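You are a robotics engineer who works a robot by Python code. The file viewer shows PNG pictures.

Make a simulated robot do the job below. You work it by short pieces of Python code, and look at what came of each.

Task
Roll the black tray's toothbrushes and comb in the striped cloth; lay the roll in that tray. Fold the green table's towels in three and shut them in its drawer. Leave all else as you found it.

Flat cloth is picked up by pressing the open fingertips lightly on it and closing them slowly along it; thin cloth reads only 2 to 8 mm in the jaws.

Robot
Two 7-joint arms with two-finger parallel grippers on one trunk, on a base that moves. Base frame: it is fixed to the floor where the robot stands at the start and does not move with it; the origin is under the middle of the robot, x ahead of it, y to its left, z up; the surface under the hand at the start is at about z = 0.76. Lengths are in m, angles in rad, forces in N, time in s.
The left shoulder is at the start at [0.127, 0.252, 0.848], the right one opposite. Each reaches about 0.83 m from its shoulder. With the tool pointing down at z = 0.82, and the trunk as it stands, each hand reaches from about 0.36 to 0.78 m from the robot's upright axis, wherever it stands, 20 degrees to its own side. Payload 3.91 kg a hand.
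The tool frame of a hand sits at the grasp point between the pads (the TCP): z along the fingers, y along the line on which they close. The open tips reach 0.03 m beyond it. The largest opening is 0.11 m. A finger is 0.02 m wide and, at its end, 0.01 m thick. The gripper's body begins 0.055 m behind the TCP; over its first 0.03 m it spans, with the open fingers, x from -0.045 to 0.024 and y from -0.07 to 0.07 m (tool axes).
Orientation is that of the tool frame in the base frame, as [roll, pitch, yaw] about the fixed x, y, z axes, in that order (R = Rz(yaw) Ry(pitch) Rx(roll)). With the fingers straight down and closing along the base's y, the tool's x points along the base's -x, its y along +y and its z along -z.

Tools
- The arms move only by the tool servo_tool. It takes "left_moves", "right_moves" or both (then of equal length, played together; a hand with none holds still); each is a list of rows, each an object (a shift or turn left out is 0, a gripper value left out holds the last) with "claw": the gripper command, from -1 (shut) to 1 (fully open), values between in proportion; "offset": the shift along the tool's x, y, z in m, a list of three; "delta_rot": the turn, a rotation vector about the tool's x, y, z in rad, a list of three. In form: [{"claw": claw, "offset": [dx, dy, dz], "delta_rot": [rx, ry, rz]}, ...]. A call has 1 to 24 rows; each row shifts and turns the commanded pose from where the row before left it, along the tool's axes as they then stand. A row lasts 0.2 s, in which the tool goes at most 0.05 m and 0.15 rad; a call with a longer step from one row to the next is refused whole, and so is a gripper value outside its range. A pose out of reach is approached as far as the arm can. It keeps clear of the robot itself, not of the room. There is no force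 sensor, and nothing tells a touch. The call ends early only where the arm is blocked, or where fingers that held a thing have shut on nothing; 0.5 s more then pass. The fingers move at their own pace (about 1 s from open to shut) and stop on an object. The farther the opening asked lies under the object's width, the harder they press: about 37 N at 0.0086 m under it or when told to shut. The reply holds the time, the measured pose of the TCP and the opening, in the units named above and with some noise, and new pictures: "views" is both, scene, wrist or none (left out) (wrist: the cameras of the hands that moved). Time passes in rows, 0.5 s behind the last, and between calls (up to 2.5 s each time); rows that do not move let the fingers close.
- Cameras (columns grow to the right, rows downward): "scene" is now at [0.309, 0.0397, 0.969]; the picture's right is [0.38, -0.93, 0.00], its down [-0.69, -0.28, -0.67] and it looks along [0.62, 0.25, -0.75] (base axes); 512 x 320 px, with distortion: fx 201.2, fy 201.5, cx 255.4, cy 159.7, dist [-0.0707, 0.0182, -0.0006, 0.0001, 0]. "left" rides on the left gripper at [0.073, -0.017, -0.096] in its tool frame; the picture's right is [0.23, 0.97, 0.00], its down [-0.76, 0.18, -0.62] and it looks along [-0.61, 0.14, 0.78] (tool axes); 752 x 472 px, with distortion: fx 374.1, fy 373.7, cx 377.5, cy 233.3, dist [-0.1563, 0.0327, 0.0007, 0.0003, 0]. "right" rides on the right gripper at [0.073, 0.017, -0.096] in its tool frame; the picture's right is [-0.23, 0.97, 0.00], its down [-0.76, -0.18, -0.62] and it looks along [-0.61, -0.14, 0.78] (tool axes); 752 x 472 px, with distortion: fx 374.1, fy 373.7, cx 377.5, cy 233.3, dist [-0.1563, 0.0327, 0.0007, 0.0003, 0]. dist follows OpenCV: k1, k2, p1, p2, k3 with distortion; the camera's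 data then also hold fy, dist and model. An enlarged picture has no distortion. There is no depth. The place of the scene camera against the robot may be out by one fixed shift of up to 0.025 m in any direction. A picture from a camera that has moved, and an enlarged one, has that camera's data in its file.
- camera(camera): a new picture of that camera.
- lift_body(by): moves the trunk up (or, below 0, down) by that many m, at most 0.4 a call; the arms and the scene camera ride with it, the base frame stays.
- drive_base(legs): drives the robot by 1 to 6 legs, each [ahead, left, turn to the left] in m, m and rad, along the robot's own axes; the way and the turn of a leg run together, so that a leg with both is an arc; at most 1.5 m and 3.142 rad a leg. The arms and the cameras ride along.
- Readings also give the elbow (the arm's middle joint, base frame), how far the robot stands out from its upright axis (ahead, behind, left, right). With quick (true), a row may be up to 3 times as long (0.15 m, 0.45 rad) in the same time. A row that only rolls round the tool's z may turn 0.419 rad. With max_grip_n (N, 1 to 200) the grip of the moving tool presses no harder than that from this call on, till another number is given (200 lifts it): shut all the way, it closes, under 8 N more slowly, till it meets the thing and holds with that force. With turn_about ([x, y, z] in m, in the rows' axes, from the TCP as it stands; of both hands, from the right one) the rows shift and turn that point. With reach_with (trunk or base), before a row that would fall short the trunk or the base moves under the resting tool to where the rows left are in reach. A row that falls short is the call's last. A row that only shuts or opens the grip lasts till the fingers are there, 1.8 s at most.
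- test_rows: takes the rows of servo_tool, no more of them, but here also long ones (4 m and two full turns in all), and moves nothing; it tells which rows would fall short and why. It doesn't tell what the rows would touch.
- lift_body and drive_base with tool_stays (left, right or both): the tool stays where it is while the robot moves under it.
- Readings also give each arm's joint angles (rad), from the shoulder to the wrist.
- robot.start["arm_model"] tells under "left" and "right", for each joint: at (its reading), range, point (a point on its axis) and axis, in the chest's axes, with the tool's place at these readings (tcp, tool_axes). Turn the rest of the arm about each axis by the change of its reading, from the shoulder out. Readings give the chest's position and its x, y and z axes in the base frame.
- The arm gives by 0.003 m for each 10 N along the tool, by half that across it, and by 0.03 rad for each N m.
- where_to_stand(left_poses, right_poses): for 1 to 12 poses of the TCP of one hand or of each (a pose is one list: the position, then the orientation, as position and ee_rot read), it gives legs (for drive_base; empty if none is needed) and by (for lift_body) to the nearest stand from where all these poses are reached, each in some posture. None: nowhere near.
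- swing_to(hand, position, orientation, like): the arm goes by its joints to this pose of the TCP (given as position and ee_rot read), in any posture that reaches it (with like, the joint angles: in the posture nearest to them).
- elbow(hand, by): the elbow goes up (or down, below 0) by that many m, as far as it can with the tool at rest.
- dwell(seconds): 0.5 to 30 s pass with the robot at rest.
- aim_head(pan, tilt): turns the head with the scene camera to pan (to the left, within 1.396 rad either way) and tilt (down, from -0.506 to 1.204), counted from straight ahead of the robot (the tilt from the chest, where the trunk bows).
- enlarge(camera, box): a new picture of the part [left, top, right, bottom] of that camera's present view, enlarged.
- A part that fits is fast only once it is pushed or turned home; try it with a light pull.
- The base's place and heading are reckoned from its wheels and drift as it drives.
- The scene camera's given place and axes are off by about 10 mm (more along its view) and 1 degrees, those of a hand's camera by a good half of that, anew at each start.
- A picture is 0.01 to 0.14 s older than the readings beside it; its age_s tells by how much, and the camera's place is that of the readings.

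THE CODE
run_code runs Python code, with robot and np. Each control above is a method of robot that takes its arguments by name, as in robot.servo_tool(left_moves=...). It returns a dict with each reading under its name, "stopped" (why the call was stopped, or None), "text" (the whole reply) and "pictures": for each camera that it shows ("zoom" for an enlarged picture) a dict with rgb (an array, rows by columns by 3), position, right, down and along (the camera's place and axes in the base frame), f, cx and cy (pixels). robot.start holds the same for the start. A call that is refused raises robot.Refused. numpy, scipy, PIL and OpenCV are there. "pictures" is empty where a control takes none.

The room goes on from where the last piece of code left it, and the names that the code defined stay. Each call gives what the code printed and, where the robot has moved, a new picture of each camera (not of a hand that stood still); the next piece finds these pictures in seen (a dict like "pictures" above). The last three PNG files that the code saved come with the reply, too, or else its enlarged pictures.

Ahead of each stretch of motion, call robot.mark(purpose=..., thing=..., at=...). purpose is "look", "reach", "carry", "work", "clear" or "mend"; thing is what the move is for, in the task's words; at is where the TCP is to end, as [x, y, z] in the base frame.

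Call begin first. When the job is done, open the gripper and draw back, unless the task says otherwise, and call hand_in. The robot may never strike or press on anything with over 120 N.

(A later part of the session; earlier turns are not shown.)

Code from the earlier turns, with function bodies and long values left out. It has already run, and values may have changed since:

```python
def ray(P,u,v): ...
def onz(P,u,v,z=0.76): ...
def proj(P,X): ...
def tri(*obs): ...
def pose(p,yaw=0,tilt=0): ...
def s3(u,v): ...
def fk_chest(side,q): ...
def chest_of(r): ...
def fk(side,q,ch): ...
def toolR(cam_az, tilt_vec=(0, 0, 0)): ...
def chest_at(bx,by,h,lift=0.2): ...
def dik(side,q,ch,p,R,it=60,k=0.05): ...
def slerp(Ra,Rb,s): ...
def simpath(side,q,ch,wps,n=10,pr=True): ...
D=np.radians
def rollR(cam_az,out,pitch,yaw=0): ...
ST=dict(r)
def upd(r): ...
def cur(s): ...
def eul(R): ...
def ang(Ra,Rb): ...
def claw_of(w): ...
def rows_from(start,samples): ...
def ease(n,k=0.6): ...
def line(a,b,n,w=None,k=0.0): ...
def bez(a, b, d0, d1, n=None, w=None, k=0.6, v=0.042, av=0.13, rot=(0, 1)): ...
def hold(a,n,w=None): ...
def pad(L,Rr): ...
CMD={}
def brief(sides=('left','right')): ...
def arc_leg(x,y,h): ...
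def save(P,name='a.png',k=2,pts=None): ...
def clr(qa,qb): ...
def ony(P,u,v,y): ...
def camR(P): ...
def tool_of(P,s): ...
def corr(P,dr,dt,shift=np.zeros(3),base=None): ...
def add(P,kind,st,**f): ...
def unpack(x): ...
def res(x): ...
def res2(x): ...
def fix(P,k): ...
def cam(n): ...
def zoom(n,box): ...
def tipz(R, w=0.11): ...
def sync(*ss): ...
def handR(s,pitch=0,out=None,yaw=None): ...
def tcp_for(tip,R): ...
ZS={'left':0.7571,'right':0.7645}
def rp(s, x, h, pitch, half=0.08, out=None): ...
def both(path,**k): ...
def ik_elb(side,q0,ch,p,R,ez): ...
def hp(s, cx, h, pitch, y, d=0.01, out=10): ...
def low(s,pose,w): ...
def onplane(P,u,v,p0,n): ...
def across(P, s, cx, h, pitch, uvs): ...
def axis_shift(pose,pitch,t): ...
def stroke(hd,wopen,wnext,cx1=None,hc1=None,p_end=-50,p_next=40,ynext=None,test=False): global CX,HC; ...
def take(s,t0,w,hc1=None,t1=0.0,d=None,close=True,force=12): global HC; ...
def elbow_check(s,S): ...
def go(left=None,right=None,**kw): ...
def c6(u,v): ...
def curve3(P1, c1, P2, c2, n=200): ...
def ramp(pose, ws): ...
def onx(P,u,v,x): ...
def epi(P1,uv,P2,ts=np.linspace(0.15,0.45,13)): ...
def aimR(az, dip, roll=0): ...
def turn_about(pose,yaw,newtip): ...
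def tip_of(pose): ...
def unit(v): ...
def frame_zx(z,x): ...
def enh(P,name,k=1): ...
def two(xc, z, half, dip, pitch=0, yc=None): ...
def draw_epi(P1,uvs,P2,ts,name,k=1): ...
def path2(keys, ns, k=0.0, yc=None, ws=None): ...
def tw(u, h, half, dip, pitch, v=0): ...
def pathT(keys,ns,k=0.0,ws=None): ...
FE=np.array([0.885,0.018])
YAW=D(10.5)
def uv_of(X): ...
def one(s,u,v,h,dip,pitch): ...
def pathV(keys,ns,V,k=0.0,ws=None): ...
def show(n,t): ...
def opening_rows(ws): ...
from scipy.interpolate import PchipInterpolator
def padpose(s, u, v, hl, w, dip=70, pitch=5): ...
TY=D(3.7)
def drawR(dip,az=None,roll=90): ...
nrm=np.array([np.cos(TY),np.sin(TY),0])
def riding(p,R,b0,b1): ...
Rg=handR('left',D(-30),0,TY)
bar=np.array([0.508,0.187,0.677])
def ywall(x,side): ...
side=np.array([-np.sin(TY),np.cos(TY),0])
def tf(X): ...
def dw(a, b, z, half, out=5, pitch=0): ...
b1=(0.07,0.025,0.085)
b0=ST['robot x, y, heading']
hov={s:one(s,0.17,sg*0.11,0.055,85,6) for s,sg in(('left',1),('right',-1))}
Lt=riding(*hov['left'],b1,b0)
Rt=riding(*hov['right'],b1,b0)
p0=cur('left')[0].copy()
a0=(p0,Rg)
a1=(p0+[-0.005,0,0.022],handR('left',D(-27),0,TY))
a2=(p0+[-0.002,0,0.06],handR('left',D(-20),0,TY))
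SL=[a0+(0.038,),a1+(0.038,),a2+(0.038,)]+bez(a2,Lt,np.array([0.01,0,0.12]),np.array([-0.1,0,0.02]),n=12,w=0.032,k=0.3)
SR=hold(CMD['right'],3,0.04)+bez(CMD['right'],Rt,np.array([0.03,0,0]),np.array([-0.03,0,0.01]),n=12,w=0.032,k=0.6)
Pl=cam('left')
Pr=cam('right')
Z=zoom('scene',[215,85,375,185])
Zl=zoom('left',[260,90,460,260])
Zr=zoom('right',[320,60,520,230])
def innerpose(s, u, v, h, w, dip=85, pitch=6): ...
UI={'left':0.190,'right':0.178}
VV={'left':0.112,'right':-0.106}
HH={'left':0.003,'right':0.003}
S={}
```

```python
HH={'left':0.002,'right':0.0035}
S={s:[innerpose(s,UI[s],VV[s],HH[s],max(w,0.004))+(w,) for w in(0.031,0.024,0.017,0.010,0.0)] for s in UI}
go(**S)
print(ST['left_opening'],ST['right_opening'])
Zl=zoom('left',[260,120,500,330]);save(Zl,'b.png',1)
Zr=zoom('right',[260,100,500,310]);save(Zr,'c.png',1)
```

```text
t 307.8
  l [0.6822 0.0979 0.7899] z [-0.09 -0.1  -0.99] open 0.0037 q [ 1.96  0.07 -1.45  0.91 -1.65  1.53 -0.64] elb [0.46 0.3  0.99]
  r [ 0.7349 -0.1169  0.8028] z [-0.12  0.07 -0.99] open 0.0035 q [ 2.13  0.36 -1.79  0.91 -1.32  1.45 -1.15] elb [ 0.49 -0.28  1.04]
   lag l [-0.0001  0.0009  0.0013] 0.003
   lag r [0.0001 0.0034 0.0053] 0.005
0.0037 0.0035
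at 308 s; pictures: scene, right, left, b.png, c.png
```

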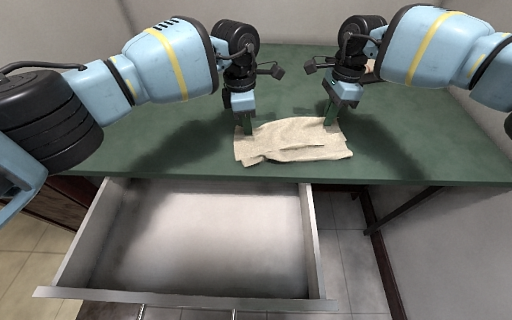

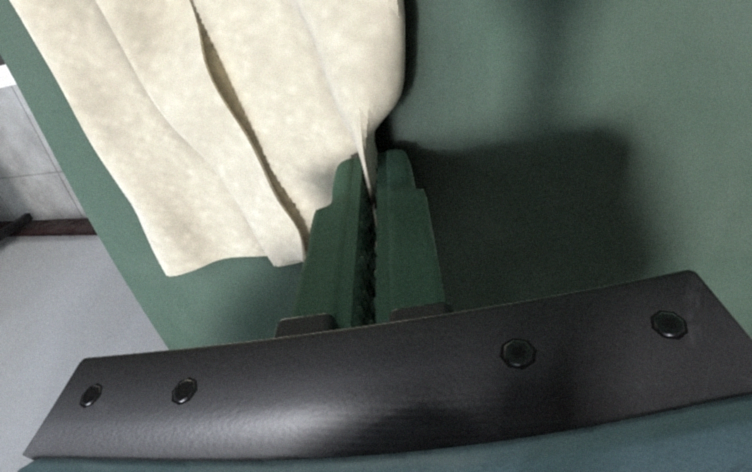

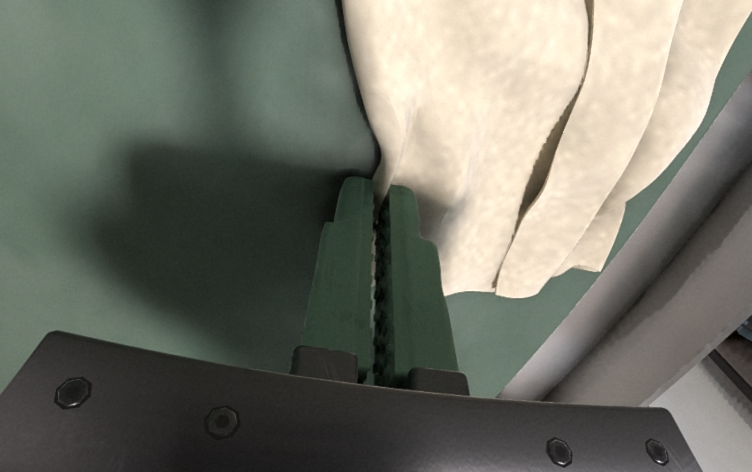

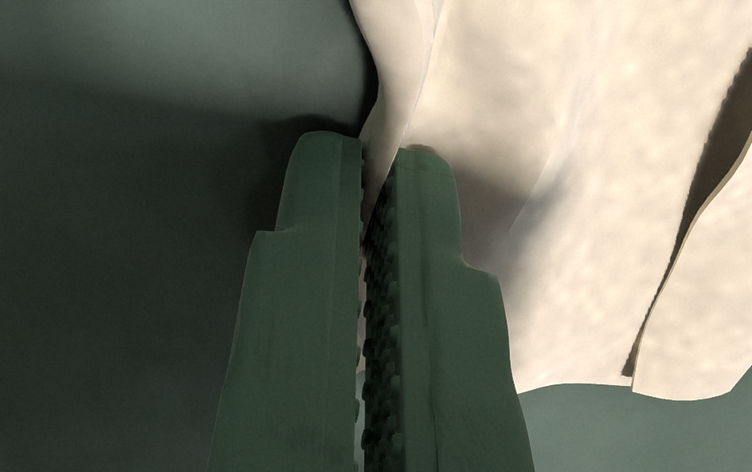

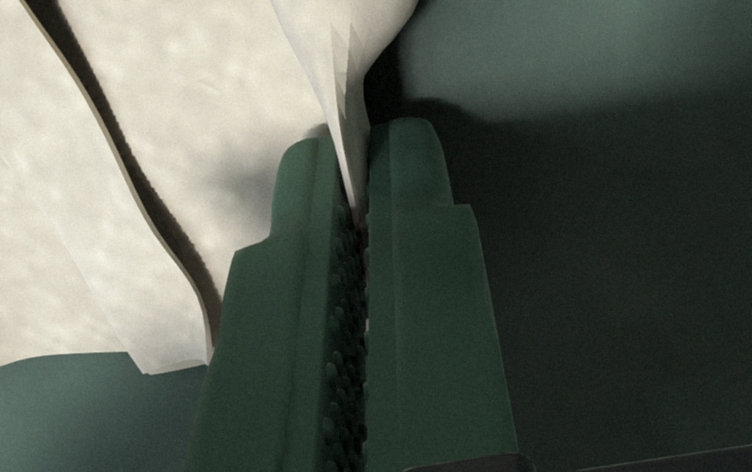

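```python
robot.mark(purpose='carry',thing='cream towel',at=[0.47,0.12,0.675])
keys=[(0.183,0.004,0,85,6),(0.187,0.03,0,85,5),(0.215,0.095,0,85,3),(0.265,0.138,0,85,0)]
VV2={'left':0.112,'right':-0.106}
S=pathV(keys,[2,4,4],VV2,k=0.5,ws=0.0)
for s,du in(('left',0.005),('right',-0.007)):
    n=len(S[s]);S[s]=[(p-du*(1-(i+1)/n)*np.array([np.cos(YAW),np.sin(YAW),0]),R,w) for i,(p,R,w) in enumerate(S[s])]
go(**S)
Z=zoom('scene',[190,60,400,200]);save(Z,'a.png',2)
```

```text
t 310.9
  l [0.6031 0.0818 0.9253] z [ 0.01 -0.08 -1.  ] open 0.0037 q [ 2.13  0.24 -1.36  1.48 -1.58  1.7  -0.22] elb [0.45 0.36 1.05]
  r [ 0.6448 -0.1369  0.9324] z [-0.02  0.09 -1.  ] open 0.0035 q [ 2.42  0.7  -1.75  1.59 -1.3   1.5  -0.8 ] elb [ 0.45 -0.39  1.12]
   lag l [-0.0005 -0.0006  0.0003] 0.006
   lag r [0.0006 0.0002 0.    ] 0.002
at 311 s; pictures: scene, right, left, a.png
```

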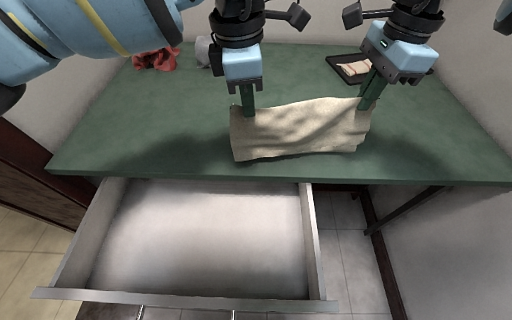

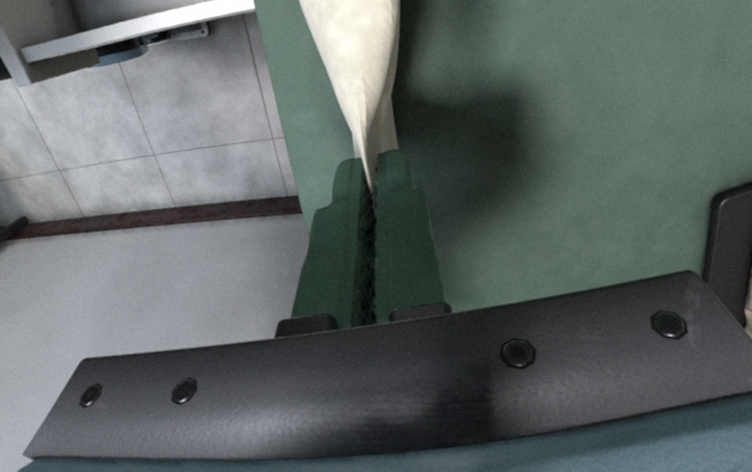

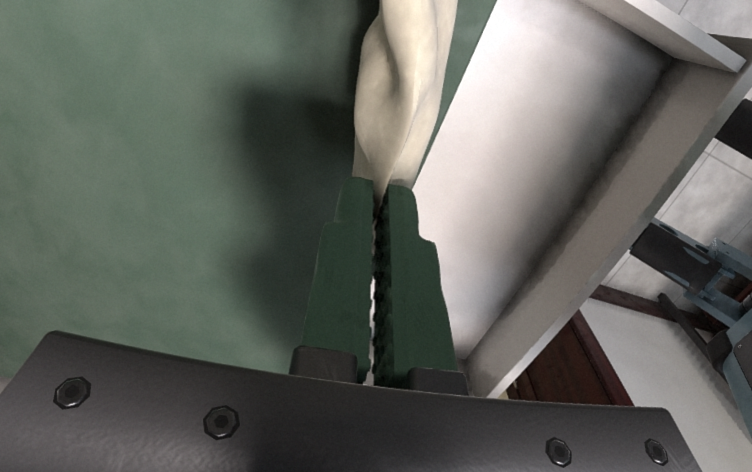

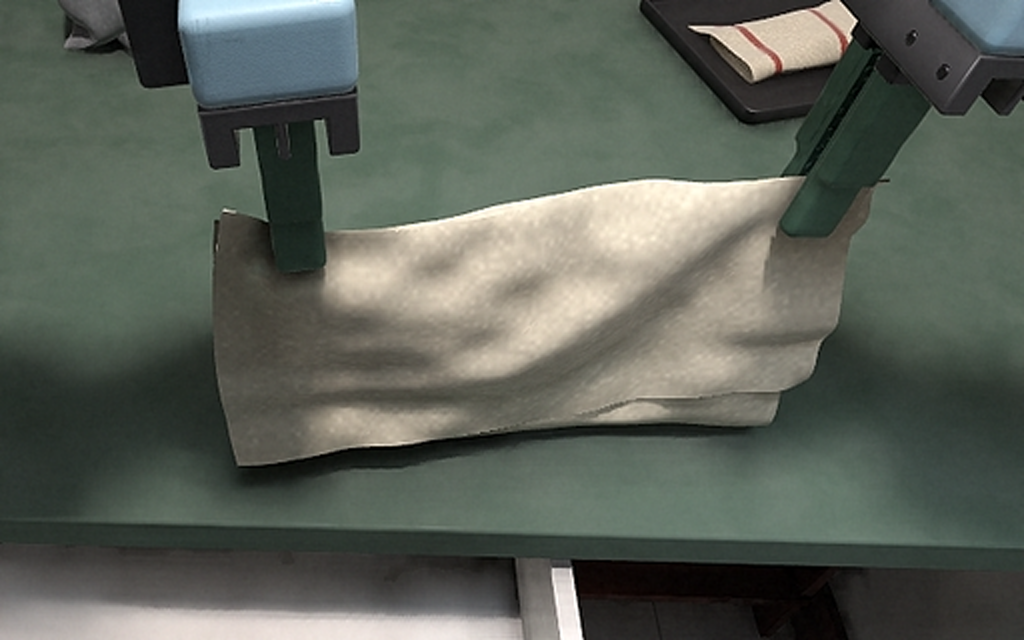

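```python
Pl=cam('left');Pr=cam('right');Ps=cam('scene')
print('edge l',[tf(onz(Pl,u,v,0.757)) for u,v in[(495,2),(455,95),(420,172)]])
print('edge r',[tf(onz(Pr,u,v,0.7645)) for u,v in[(255,5),(280,120),(298,195)]])
Zs=zoom('scene',[260,240,350,320]);save(Zs,'a.png',2)
Zl=zoom('left',[600,0,752,130]);save(Zl,'b.png',1)
print('edge s',[tf(onz(Ps,u,v,0.761)) for u,v in[(120,173),(300,177)]])
```

```text
edge l [array([ 0.038, -0.204,  0.757]), array([ 0.037, -0.14 ,  0.757]), array([ 0.037, -0.078,  0.757])]
edge r [array([ 0.039, -0.262,  0.764]), array([ 0.038, -0.341,  0.764]), array([ 0.038, -0.404,  0.764])]
edge s [array([0.037, 0.188, 0.761]), array([ 0.038, -0.229,  0.761])]
at 311 s; pictures: a.png, b.png
```

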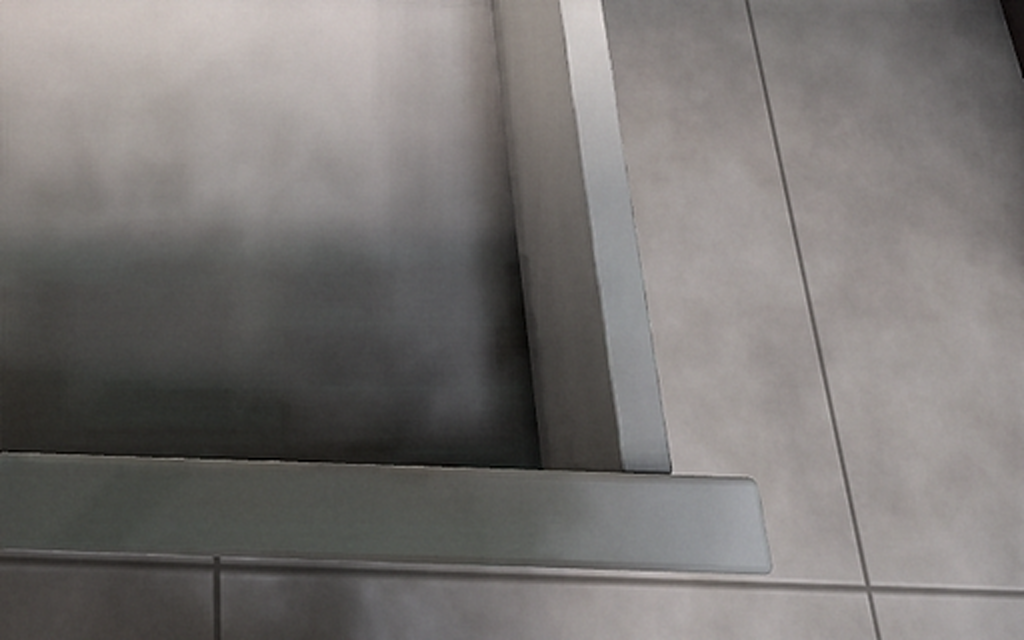

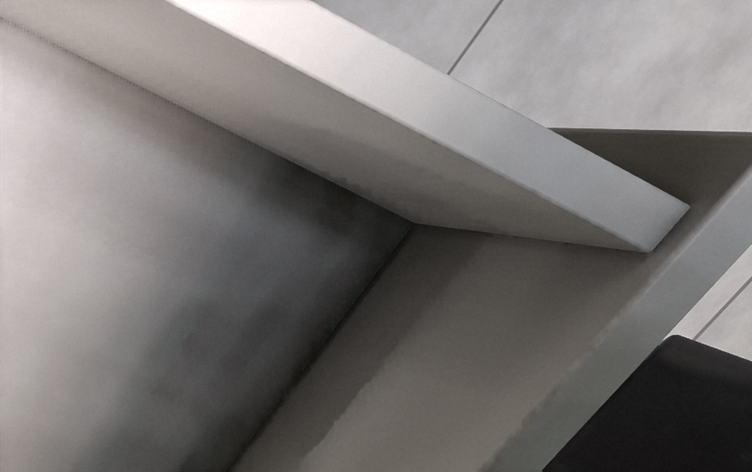

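```python
X,e=tri((Zl,650,252),(Zs,623/2,470/2));print(tf(X),e)
o,d=ray(Zl,415,222);t=(X[:2]-o[:2])@d[:2]/(d[:2]@d[:2]);print('floor',tf(o+t*d))
curve3(Zl,[(10,22),(200,118)],Zs,[(495/2,0),(541/2,468/2)])
print([tf(onz(Zs,u/2,v/2,0.731)) for u,v in[(10,452),(755,478)]])
```

```text
[-0.196 -0.251  0.723] [0.0008, 0.0008]
floor [-0.196 -0.252  0.643]
(10, 22) (array([ 0.4685, -0.0795,  0.5884]), [0.0022, 0.0022])
(200, 118) (array([ 0.4429, -0.0595,  0.6868]), [0.0, 0.0])
[array([-0.196, -0.105,  0.731]), array([-0.197, -0.279,  0.731])]
at 311 s; pictures: none, as the robot has not moved
```

```python
def pathD(keys,ns,half,k=0.5,ws=0.0):
    t=np.r_[0,np.cumsum(ns)];f=PchipInterpolator(t,np.array(keys,float));o={'left':[],'right':[]}
    for u in ease(int(t[-1]),k)*t[-1]:
        a,b,z,pt,yw=f(u);c=bar+nrm*a+side*b;y=TY+D(yw);sd=np.array([-np.sin(y),np.cos(y),0])
        for s,sg in(('left',1),('right',-1)):
            R=handR(s,D(pt),D(5),y);tp=c+sd*sg*half;tp[2]=z+ZS[s]-0.761;o[s].append((tcp_for(tp,R),R,ws))
    return o
tl,tr=tip_of(CMD['left']),tip_of(CMD['right']);m=tf((tl+tr)/2);print(m,np.linalg.norm((tl-tr)[:2])/2)
keys=[(m[0],m[1],0.899,0,6.8),(0.03,-0.17,0.915,4,5),(-0.09,-0.10,0.885,10,2),(-0.158,-0.072,0.82,14,0),(-0.164,-0.07,0.785,15,0),(-0.143,-0.07,0.760,13,0),(-0.10,-0.07,0.722,8,0),(-0.062,-0.07,0.678,3,0),(-0.046,-0.07,0.654,0,0)]
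S=pathD(keys,[3,4,4,2,2,3,3,2],0.110,k=0.3)
if go(test=True,**S): go(**S)
Z=zoom('scene',[130,160,350,310]);save(Z,'a.png',2)
```

```text
[ 0.102 -0.221  0.899] 0.10900000000000001
left wall clearance -0.004 end q [ 1.7   0.8  -1.64  2.07 -2.01  1.31 -0.27] elbow [0.34 0.52 0.94]
TOO NEAR THE WALL
at 311 s; pictures: a.png
```

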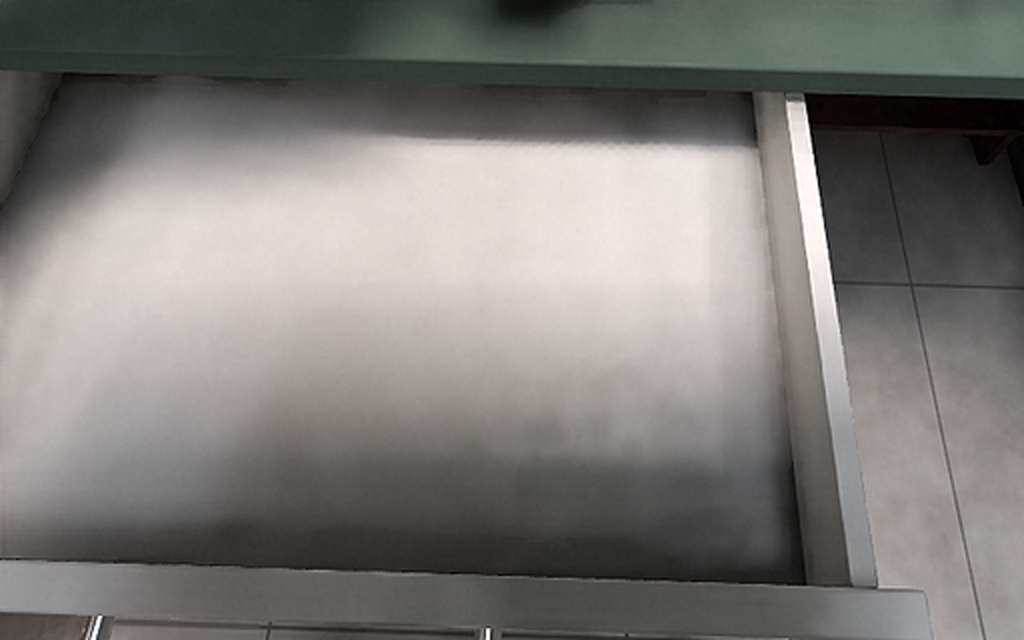

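```python
def wall_dist(P,s):
    if s=='right': return P[1]-(-0.607+0.066*(P[0]-0.6))
    yw=0.578+0.066*(P[0]-0.5)
    if P[0]>0.47 or P[0]<-0.25: return yw-P[1]
    return min(np.hypot(P[0]-0.47,max(0.576-P[1],0)),np.hypot(P[0]+0.25,max(0.53-P[1],0)))
def elbow_check(s,S,pr=False):
    ch=chest_of(ST);q=np.array(ST[s+'_joint angles']);m=9
    for p,R,w in S:
        q,e,er,pts=dik(s,q,ch,np.array(p),R,it=8,k=0.02)
        c=min(wall_dist(P_,s)-rad for P_,rad in((pts[3],0.075),(pts[3]*0.7+pts[5]*0.3,0.07),(pts[3]*0.4+pts[5]*0.6,0.06),(pts[5],0.06)));m=min(m,c)
        if pr: print(np.round(pts[3],2),round(c,3))
    return m,q,pts[3]
elbow_check('left',S['left'][::2],True)
print(go(test=True,**S))
```

```text
[0.45 0.38 1.05] 0.123
[0.44 0.41 1.05] 0.091
[0.41 0.46 1.05] 0.058
[0.38 0.5  1.03] 0.042
[0.36 0.52 1.02] 0.049
[0.34 0.54 1.  ] 0.062
[0.33 0.54 0.98] 0.07
[0.33 0.54 0.97] 0.071
[0.33 0.53 0.96] 0.071
[0.33 0.53 0.95] 0.071
[0.33 0.52 0.94] 0.072
[0.33 0.52 0.93] 0.074
left wall clearance 0.041 end q [ 1.7   0.8  -1.64  2.07 -2.01  1.31 -0.27] elbow [0.34 0.52 0.94]
right wall clearance 0.155 end q [ 2.05  0.39 -2.02  1.96 -1.86  1.08  0.09] elbow [ 0.49 -0.29  1.01]
every row is in reach
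True
at 311 s; pictures: scene
```

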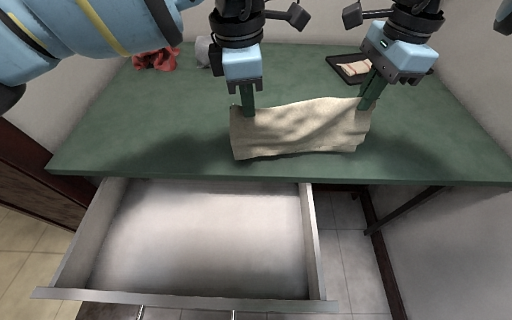

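```python
go(**S)
Z=zoom('scene',[130,160,350,310]);save(Z,'a.png',2)
```

```text
t 316.3
  l [0.4586 0.2263 0.6806] z [ 0.   -0.08 -1.  ] open 0.0037 q [ 1.6   0.79 -1.54  2.06 -2.05  1.37 -0.29] elb [0.33 0.52 0.92]
  r [0.4745 0.0013 0.6864] z [-0.01  0.09 -1.  ] open 0.0035 q [ 2.1   0.36 -2.09  1.94 -1.83  1.01  0.1 ] elb [ 0.49 -0.29  1.02]
   lag l [-0.0007 -0.0003  0.0006] 0.007
   lag r [ 0.0006 -0.0005 -0.001 ] 0.005
at 316 s; pictures: scene, right, left, a.png
```

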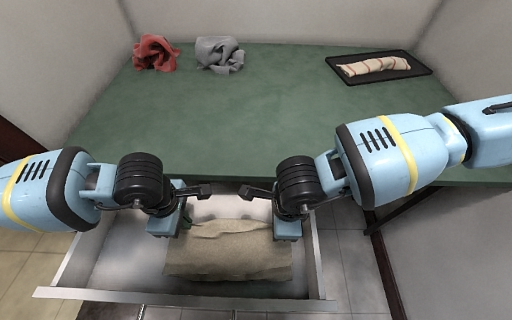

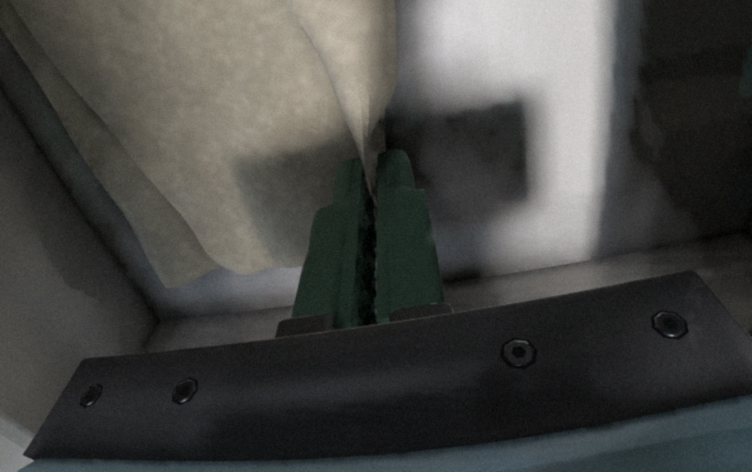

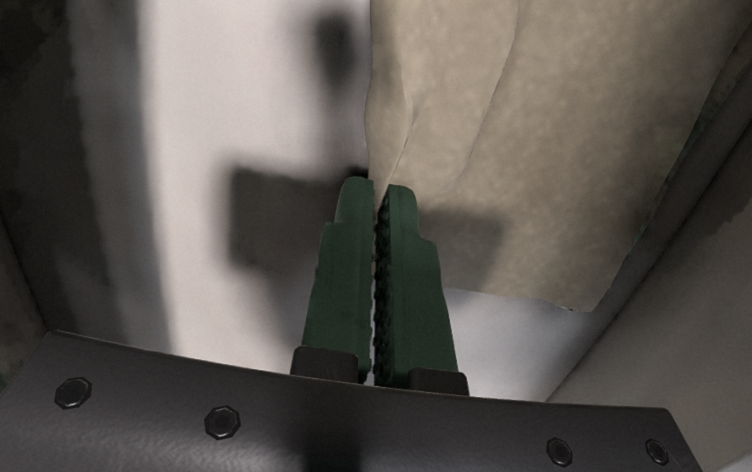

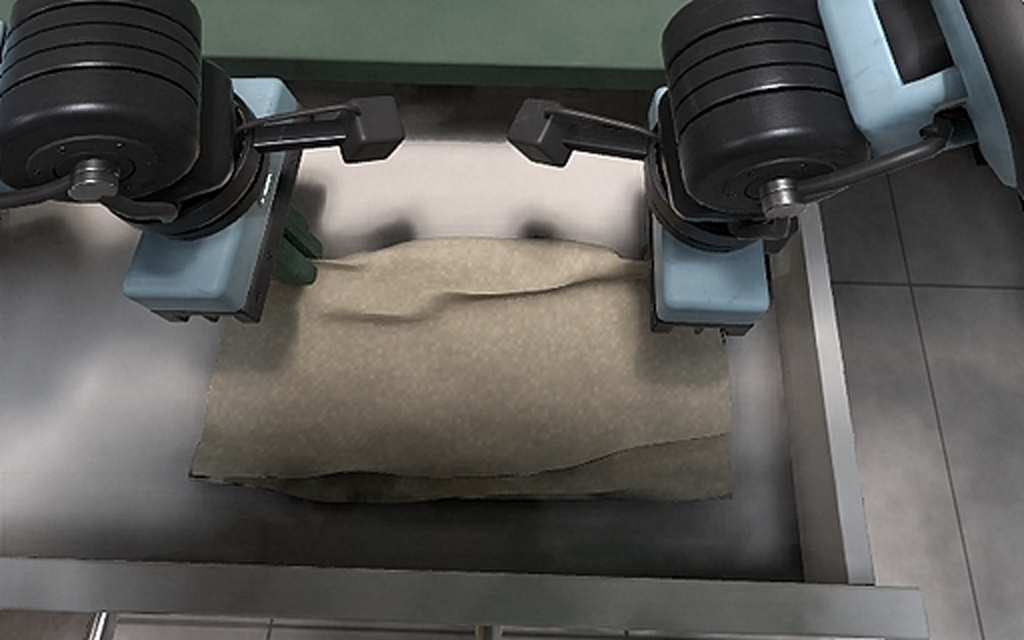

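```python
S={}
for s in('left','right'):
    p,R=CMD[s]
    S[s]=[(p+nrm*0.004,R,0.026),(p+nrm*0.006+[0,0,0.008],R,0.034),(p+nrm*0.004+[0,0,0.03],R,0.036),(p+[0,0,0.06],R,0.036)]
eL=(np.array([0.41,0.21,0.83]),handR('left',D(-12),0,TY));eR=(np.array([0.52,-0.16,0.90]),handR('right',0,D(8),TY))
S['left']+=bez(S['left'][-1],eL,np.array([0,0,0.04]),np.array([0.01,0,-0.01]),n=7,w=0.0,k=0.3)
S['right']+=bez(S['right'][-1],eR,np.array([0,0,0.10]),np.array([-0.02,0.06,-0.01]),n=7,w=0.036,k=0.3)
S['left']=[(p,R,w if i<5 else max(0,0.036-0.009*(i-4))) for i,(p,R,w) in enumerate(S['left'])];S['left'][4]=S['left'][4][:2]+(0.036,)
robot.mark(purpose='clear',thing='cream towel',at=[float(x) for x in eL[0]])
if go(test=True,**S): go(**S)
Z=zoom('scene',[130,160,350,310]);save(Z,'a.png',2)
```

```text
left wall clearance 0.051 end q [ 1.88  0.78 -1.47  2.49 -1.95  1.7   0.1 ] elbow [0.36 0.51 0.99]
right wall clearance 0.083 end q [ 2.46  0.98 -1.83  2.15 -1.36  1.36 -0.43] elbow [ 0.39 -0.46  1.11]
every row is in reach
t 319.0
  l [0.4094 0.2093 0.8309] z [ 0.21  0.02 -0.98] open 0.0000 q [ 1.86  0.77 -1.43  2.51 -1.95  1.73  0.1 ] elb [0.36 0.51 0.98]
  r [ 0.5199 -0.1603  0.8998] z [-0.01  0.14 -0.99] open 0.0343 q [ 2.52  0.98 -1.9   2.15 -1.34  1.32 -0.44] elb [ 0.38 -0.46  1.12]
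   lag l [-0.0006 -0.0007  0.0009] 0.007
   lag r [-0.0001 -0.0003 -0.0002] 0.007
at 319 s; pictures: scene, right, left, a.png
```

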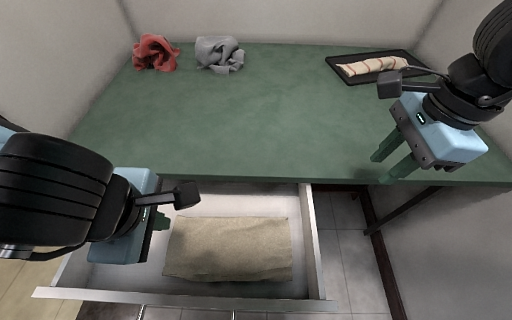

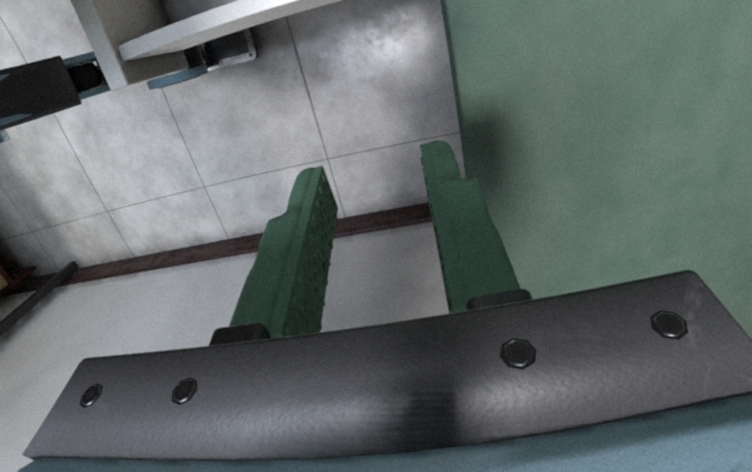

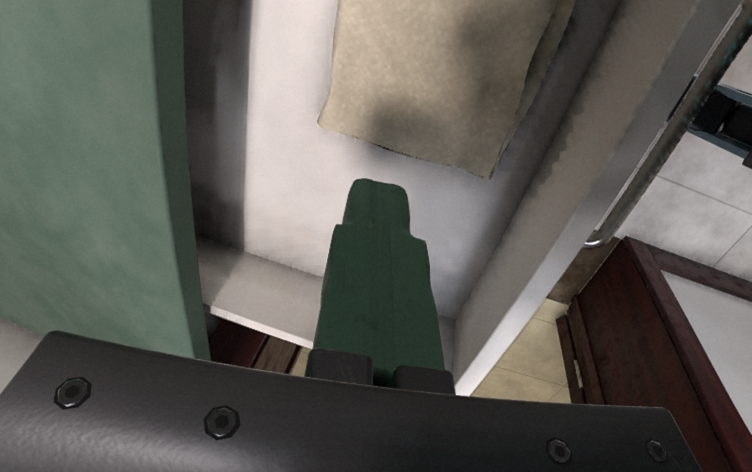

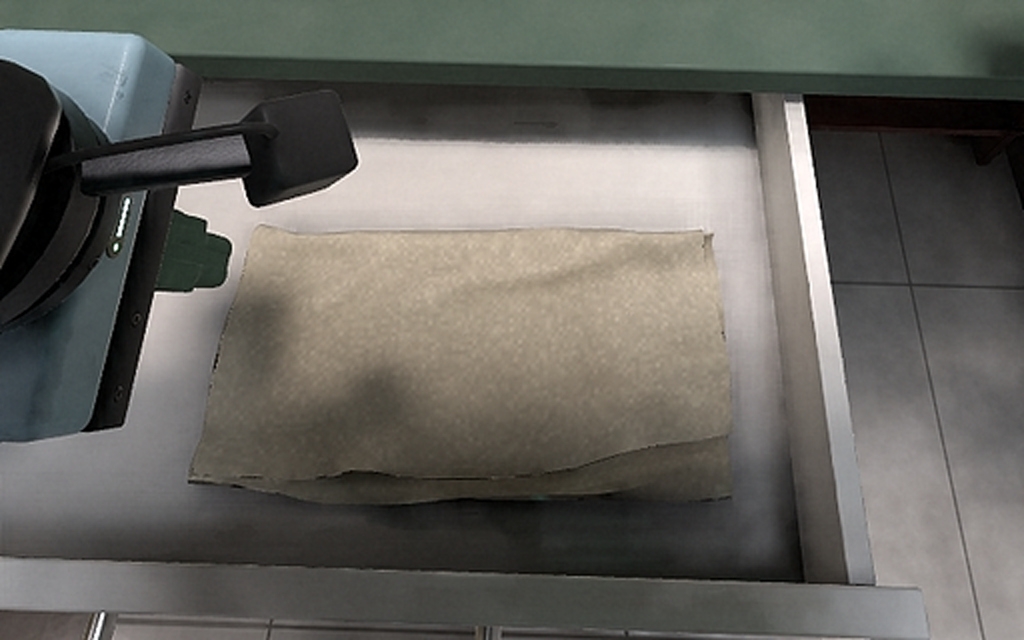

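```python
print([tf(onz(Z,u/2,v/2,0.65)) for u,v in[(258,226),(712,232),(732,497),(190,483)]])
def pushpose(a,z=0.692,pitch=-35):
    # shut left fingertips touching the drawer front's face, which is at a
    R=handR('left',D(pitch),0,TY);t=bar+nrm*(a-0.0055);t[2]=z
    return tcp_for(t,R),R
b1=(-0.05,0.05,0.065)
robot.mark(purpose='reach',thing='drawer',at=[float(x) for x in pushpose(-0.222)[0]])
r=robot.drive_base(legs=[arc_leg(*b1)]);upd(r);sync();print(r['stopped'],ST['robot x, y, heading']);brief()
Z=zoom('scene',[100,110,370,280]);save(Z,'a.png',2)
```

```text
[array([-0.019,  0.074,  0.65 ]), array([-0.016, -0.215,  0.65 ]), array([-0.16 , -0.215,  0.65 ]), array([-0.16 ,  0.075,  0.65 ])]
None [-0.0514, 0.0501, 0.067]
  l [0.2901 0.2303 0.8311] z [ 0.21  0.02 -0.98] open 0.0000 q [ 1.86  0.77 -1.43  2.51 -1.95  1.73  0.1 ] elb [0.24 0.53 0.98]
  r [ 0.3971 -0.1404  0.9   ] z [-0.01  0.14 -0.99] open 0.0343 q [ 2.52  0.98 -1.9   2.15 -1.34  1.32 -0.44] elb [ 0.26 -0.44  1.12]
at 321 s; pictures: scene, right, left, a.png
```

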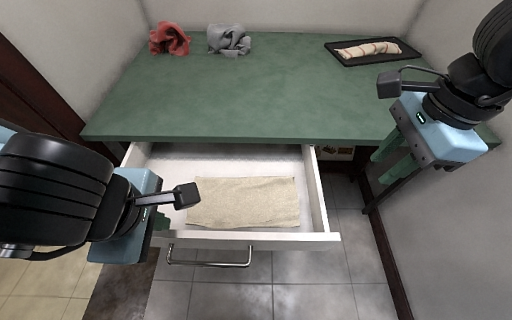

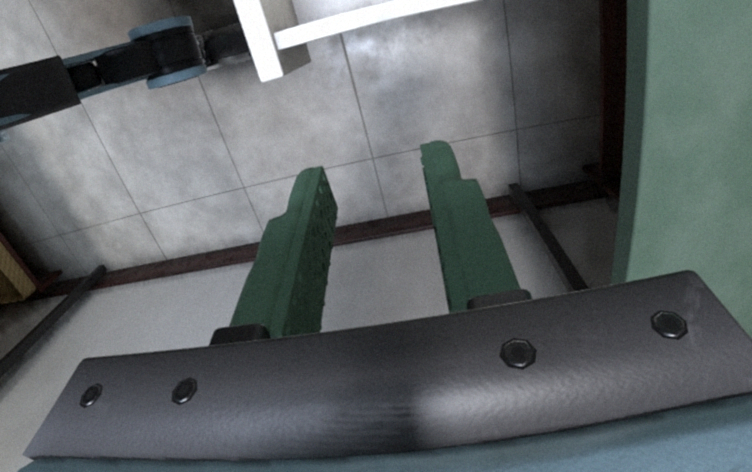

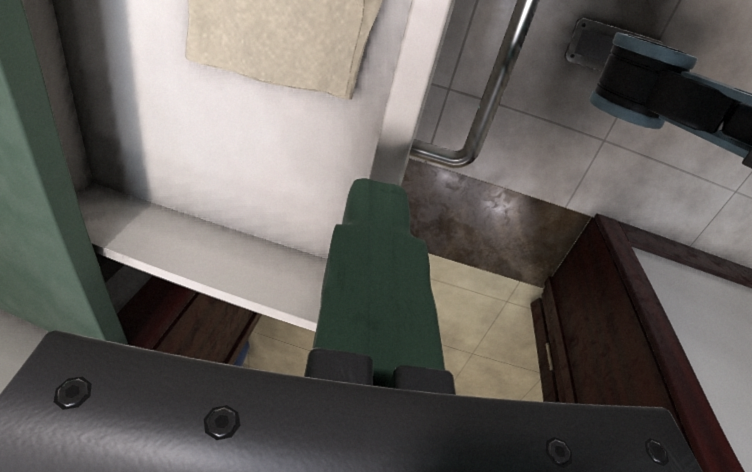

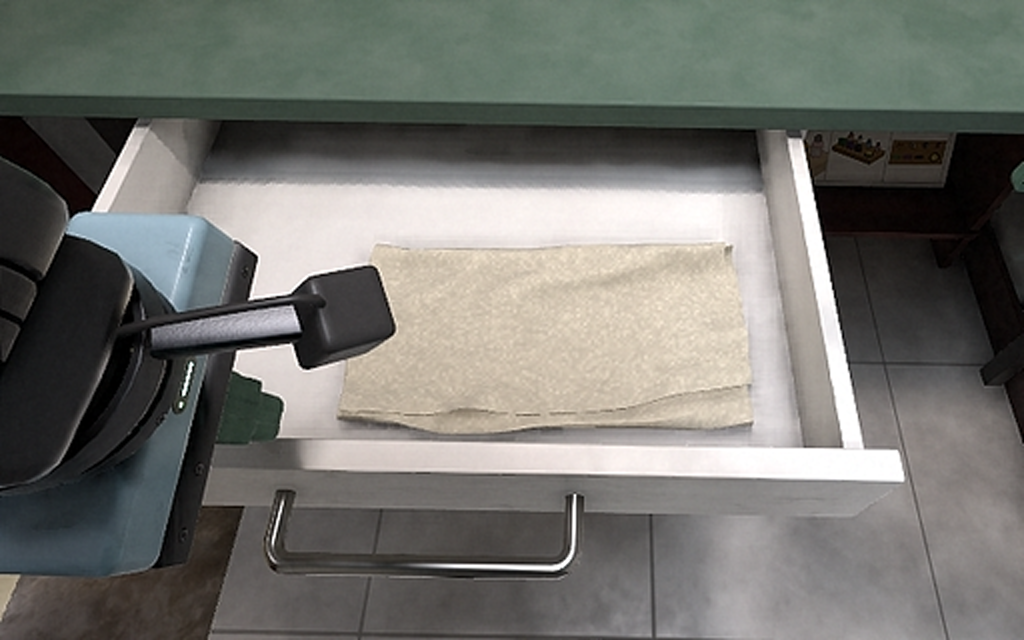

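```python
print([tf(onz(Z,u/2,v/2,0.731)) for u,v in[(300,470),(903,481)]],[tf(onz(Z,u/2,v/2,0.761)) for u,v in[(150,97),(780,107)]])
st=pushpose(-0.222,0.702,-20)
S=bez(CMD['left'],st,np.array([-0.015,-0.02,-0.03]),np.array([-0.015,0,0.04]),n=6,w=0.0,k=0.4)
As=[-0.213,-0.198,-0.175,-0.145,-0.112,-0.079,-0.048,-0.02,0.002,0.018,0.029,0.036,0.040]
S+=[pushpose(a,np.interp(a,[-0.222,-0.1],[0.702,0.692]),np.interp(a,[-0.222,-0.1],[-20,-35]))+(0.0,) for a in As]
if go(left=S,test=True):
    go(left=S[:6],quiet=True)
    robot.mark(purpose='work',thing='drawer',at=[float(x) for x in S[-1][0]])
    go(left=S[6:])
```

```text
[array([-0.213,  0.062,  0.731]), array([-0.215, -0.278,  0.731])] [array([0.039, 0.224, 0.761]), array([ 0.038, -0.238,  0.761])]
left wall clearance 0.137 end q [ 1.9   0.46 -1.81  1.72 -2.49  1.19 -0.02] elbow [0.3  0.45 0.97]
left hand would fall short: row 2 (row 2: joint 4 at its end (1 is at the shoulder); short by 0.022 m and 0.035 rad; another posture of the arm reaches the last pose; with reach_with the robot looks for a place from which the rows are in reach)
at 321 s; pictures: scene
```

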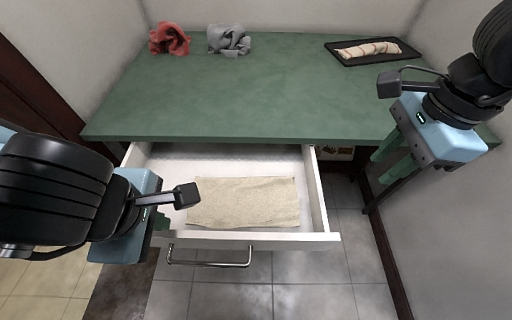

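```python
def pp(a):
    pt=np.interp(a,[-0.2,-0.03],[-6,-35]);z=np.interp(a,[-0.2,-0.03],[0.712,0.692])
    return pushpose(a-np.interp(a,[-0.2,-0.03],[0.004,0]),z,pt)
st=pp(-0.223)
S=bez(CMD['left'],st,np.array([0,-0.02,-0.03]),np.array([-0.006,0,0.04]),n=5,w=0.0,k=0.4,rot=(0,0.4))
S+=[pp(a)+(0.0,) for a in As]
if go(left=S,test=True):
    go(left=S[:5],quiet=True)
    robot.mark(purpose='work',thing='drawer',at=[float(x) for x in S[-1][0]])
    go(left=S[5:])
```

```text
left wall clearance 0.141 end q [ 1.84  0.47 -1.72  1.72 -2.52  1.22 -0.08] elbow [0.29 0.45 0.95]
every row is in reach
t 325.0
  l [0.5238 0.1888 0.7167] z [ 0.57  0.04 -0.82] open 0.0000 q [ 1.77  0.48 -1.63  1.72 -2.56  1.26 -0.14] elb [0.29 0.45 0.94]
   lag l [-0.0015  0.0007  0.0001] 0.003
at 325 s; pictures: scene, left
```

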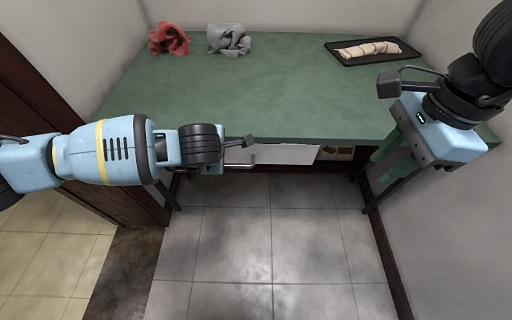

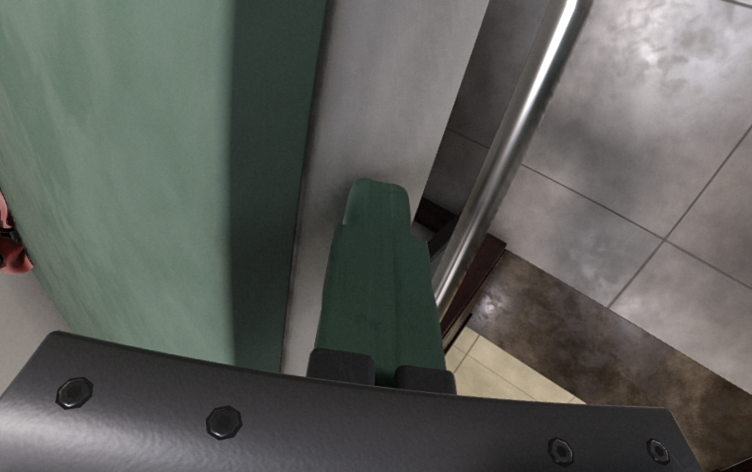

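```python
Pl=cam('left');print('bar',[tf(onz(Pl,u,v,0.677)) for u,v in[(575,0),(500,155),(452,270)]])
G1=zoom('scene',[195,10,275,65]);enh(G1,'a.png',2)
G2=zoom('scene',[135,10,215,65]);enh(G2,'b.png',2)
```

```text
bar [array([-0.   , -0.08 ,  0.677]), array([ 0.001, -0.031,  0.677]), array([-0.001,  0.021,  0.677])]
at 325 s; pictures: a.png, b.png
```

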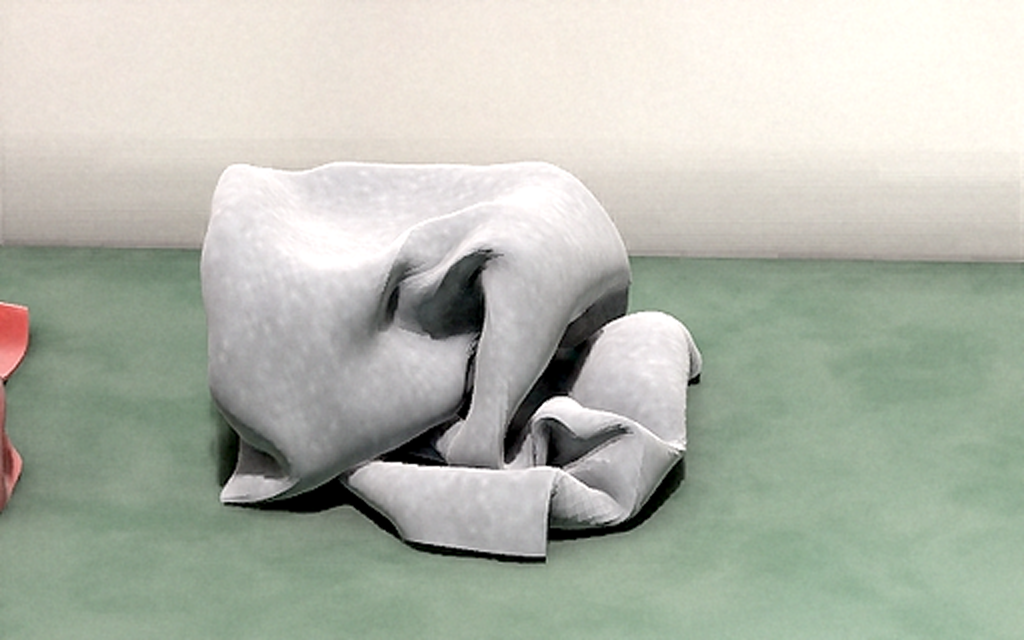

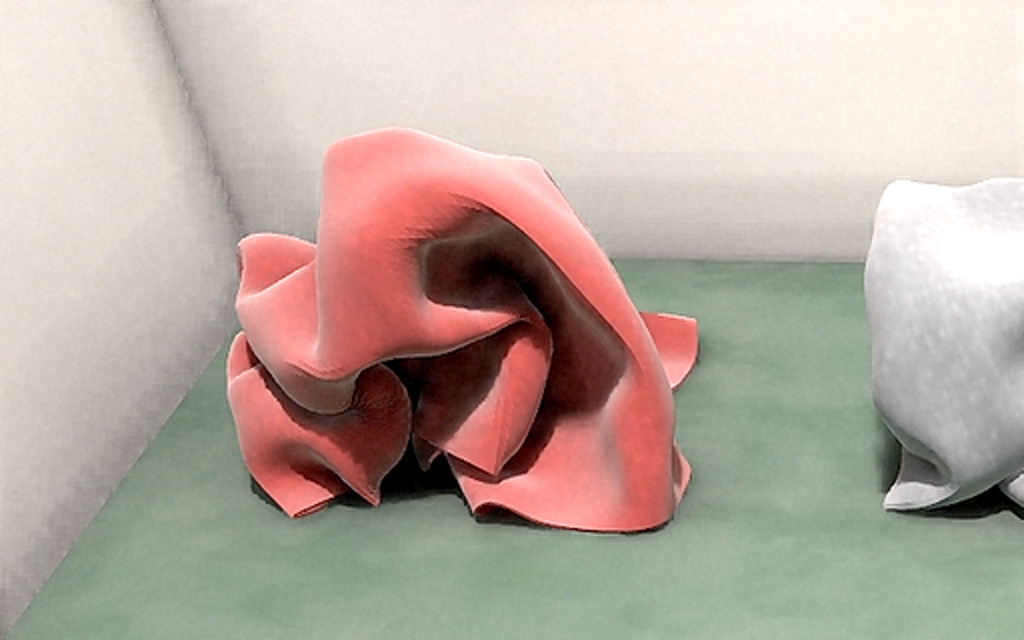

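```python
cg=onz(G1,545/2,557/2,0.764);print(cg,onz(G1,400/2,535/2,0.764),onz(G1,555/2,470/2,0.79))
b1=(0.385,-0.035,0.086);b0=ST['robot x, y, heading']
Rh_=toolR(D(-50),(0,0,0));print(np.round(Rh_,2))
hovL=(np.array([cg[0]-0.015,cg[1]-0.01,0.885]),Rh_)
ch=chest_at(*b1)
simpath('left',np.array([2.04,0.02,-1.42,0.8,-1.62,1.61,-0.69]),ch,[hovL,(hovL[0]+[0.015,0.01,-0.095],Rh_),(np.array([0.9,0.05,1.25]),Rh_)])
```

```text
[0.9526 0.1888 0.764 ] [0.9629 0.242  0.764 ] [0.9607 0.1847 0.79  ]
[[ 0.64 -0.77  0.  ]
 [-0.77 -0.64  0.  ]
 [ 0.    0.   -1.  ]]
l [0.938 0.179 0.885] q [ 2.15  0.57 -1.51  1.55 -1.57  1.63  0.03] err 0.000 elb [0.72 0.4  1.06] y 0.25..0.40
l [0.953 0.189 0.79 ] q [ 2.04  0.54 -1.63  1.46 -1.65  1.45 -0.04] err 0.000 elb [0.73 0.39 1.02] y 0.39..0.40
l [0.9  0.05 1.25] q [ 2.95 -0.04 -1.84  0.67 -0.82  1.99 -0.19] err 0.007 elb [0.68 0.2  1.29] y 0.20..0.39
at 325 s; pictures: none, as the robot has not moved
```

```python
def drive_check(b1,qs=None):
    b0=ST['robot x, y, heading'];o={}
    for s in('left','right'):
        q=np.array(ST[s+'_joint angles']) if qs is None else qs[s];_,_,pts,_=fk(s,q,chest_of(ST));m=9
        for t in np.linspace(0,1,21):
            b=np.array(b0)*(1-t)+np.array(b1)*t
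            for P_,rad in((pts[3],0.075),(pts[3]*0.7+pts[5]*0.3,0.07),(pts[5],0.06)):
                m=min(m,wall_dist(riding(P_,np.eye(3),b0,b)[0],s)-rad)
        o[s]=round(float(m),3)
    return o
rdy=(np.array([0.93,-0.20,0.95]),handR('right',D(-5),D(15),D(5)))
Lt=riding(*hovL,b1,b0);Rt=riding(*rdy,b1,b0)
p,R=CMD['left'];a1=(p-R[:,2]*0.035,R)
SL=[(p-R[:,2]*0.012,R,0.0),a1+(0.0,)]+bez(a1,Lt,-R[:,2]*0.06,np.array([0,-0.03,-0.04]),n=9,w=0.04,k=0.3)
SR=bez(CMD['right'],Rt,np.array([0.02,0,0.01]),np.array([-0.02,0,-0.01]),n=11,w=0.036,k=0.6)
print(go(left=SL,right=SR,test=True),drive_check(b1,{'left':elbow_check('left',SL)[1],'right':elbow_check('right',SR)[1]}))
```

```text
left wall clearance 0.126 end q [ 2.02  0.54 -1.33  1.55 -1.68  1.75  0.02] elbow [0.3  0.47 1.02]
right wall clearance 0.114 end q [ 2.45  0.88 -1.73  1.81 -1.27  1.34 -0.67] elbow [ 0.28 -0.42  1.12]
every row is in reach
True {'left': 0.056, 'right': 0.029}
at 325 s; pictures: scene
```

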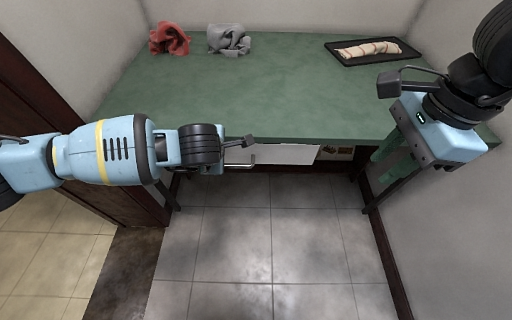

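```python
b1=(0.385,-0.025,0.086)
rdy=(np.array([0.94,-0.16,0.95]),handR('right',D(-5),D(12),D(5)))
Lt=riding(*hovL,b1,b0);Rt=riding(*rdy,b1,b0)
SL=[(p-R[:,2]*0.012,R,0.0),a1+(0.0,)]+bez(a1,Lt,-R[:,2]*0.06,np.array([0,-0.03,-0.04]),n=9,w=0.04,k=0.3)
SR=bez(CMD['right'],Rt,np.array([0.02,0,0.01]),np.array([-0.02,0,-0.01]),n=11,w=0.036,k=0.6)
robot.mark(purpose='reach',thing='grey towel',at=[float(x) for x in hovL[0]])
go(left=SL,right=SR,quiet=True)
dc=drive_check(b1);print(dc)
assert min(dc.values())>0.035
r=robot.drive_base(legs=[arc_leg(*b1)]);upd(r);sync();print(r['stopped'],ST['robot x, y, heading']);brief()
```

```text
{'left': 0.061, 'right': 0.069}
None [0.3861, -0.0184, 0.09]
  l [0.9409 0.1819 0.8837] z [ 0. -0. -1.] open 0.0400 q [ 1.98  0.51 -1.27  1.54 -1.72  1.78  0.03] elb [0.73 0.4  1.01]
  r [ 0.9423 -0.1572  0.9498] z [ 0.07  0.21 -0.97] open 0.0343 q [ 2.5   0.76 -1.8   1.76 -1.27  1.32 -0.62] elb [ 0.75 -0.45  1.14]
at 331 s; pictures: scene, right, left
```

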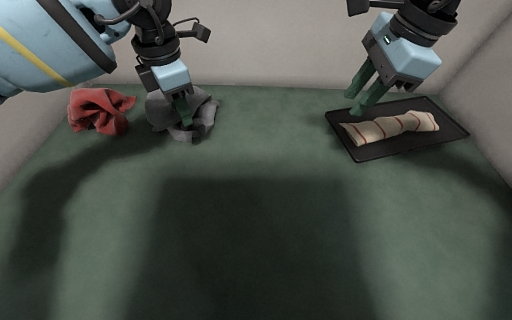

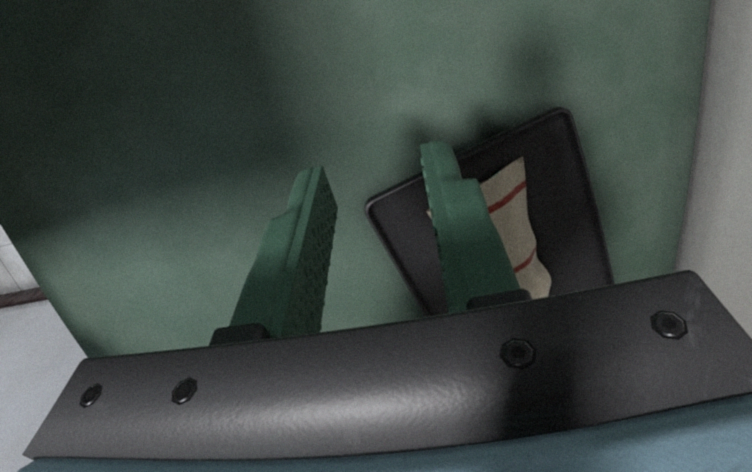

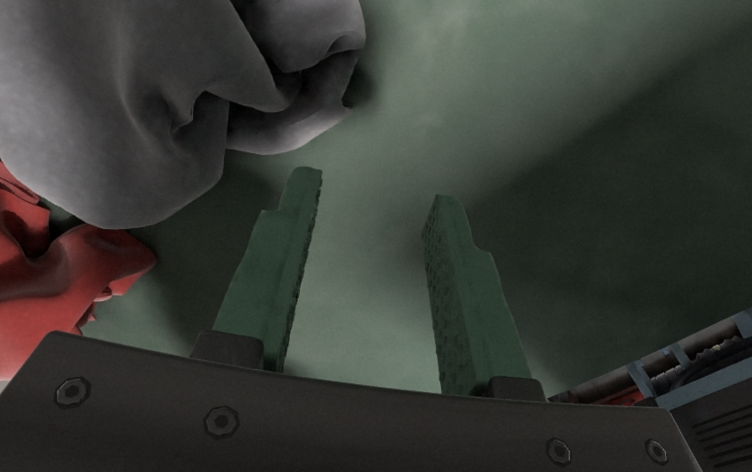

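```python
G3=zoom('scene',[150,95,230,150]);enh(G3,'a.png',2)
G4=zoom('left',[200,10,420,180]);enh(G4,'b.png',1)
print(proj(G4,[cg]),proj(G3,[cg])*2)
```

```text
[[499.837  288.6985]] [[539.6738 556.2323]]
at 331 s; pictures: a.png, b.png
```

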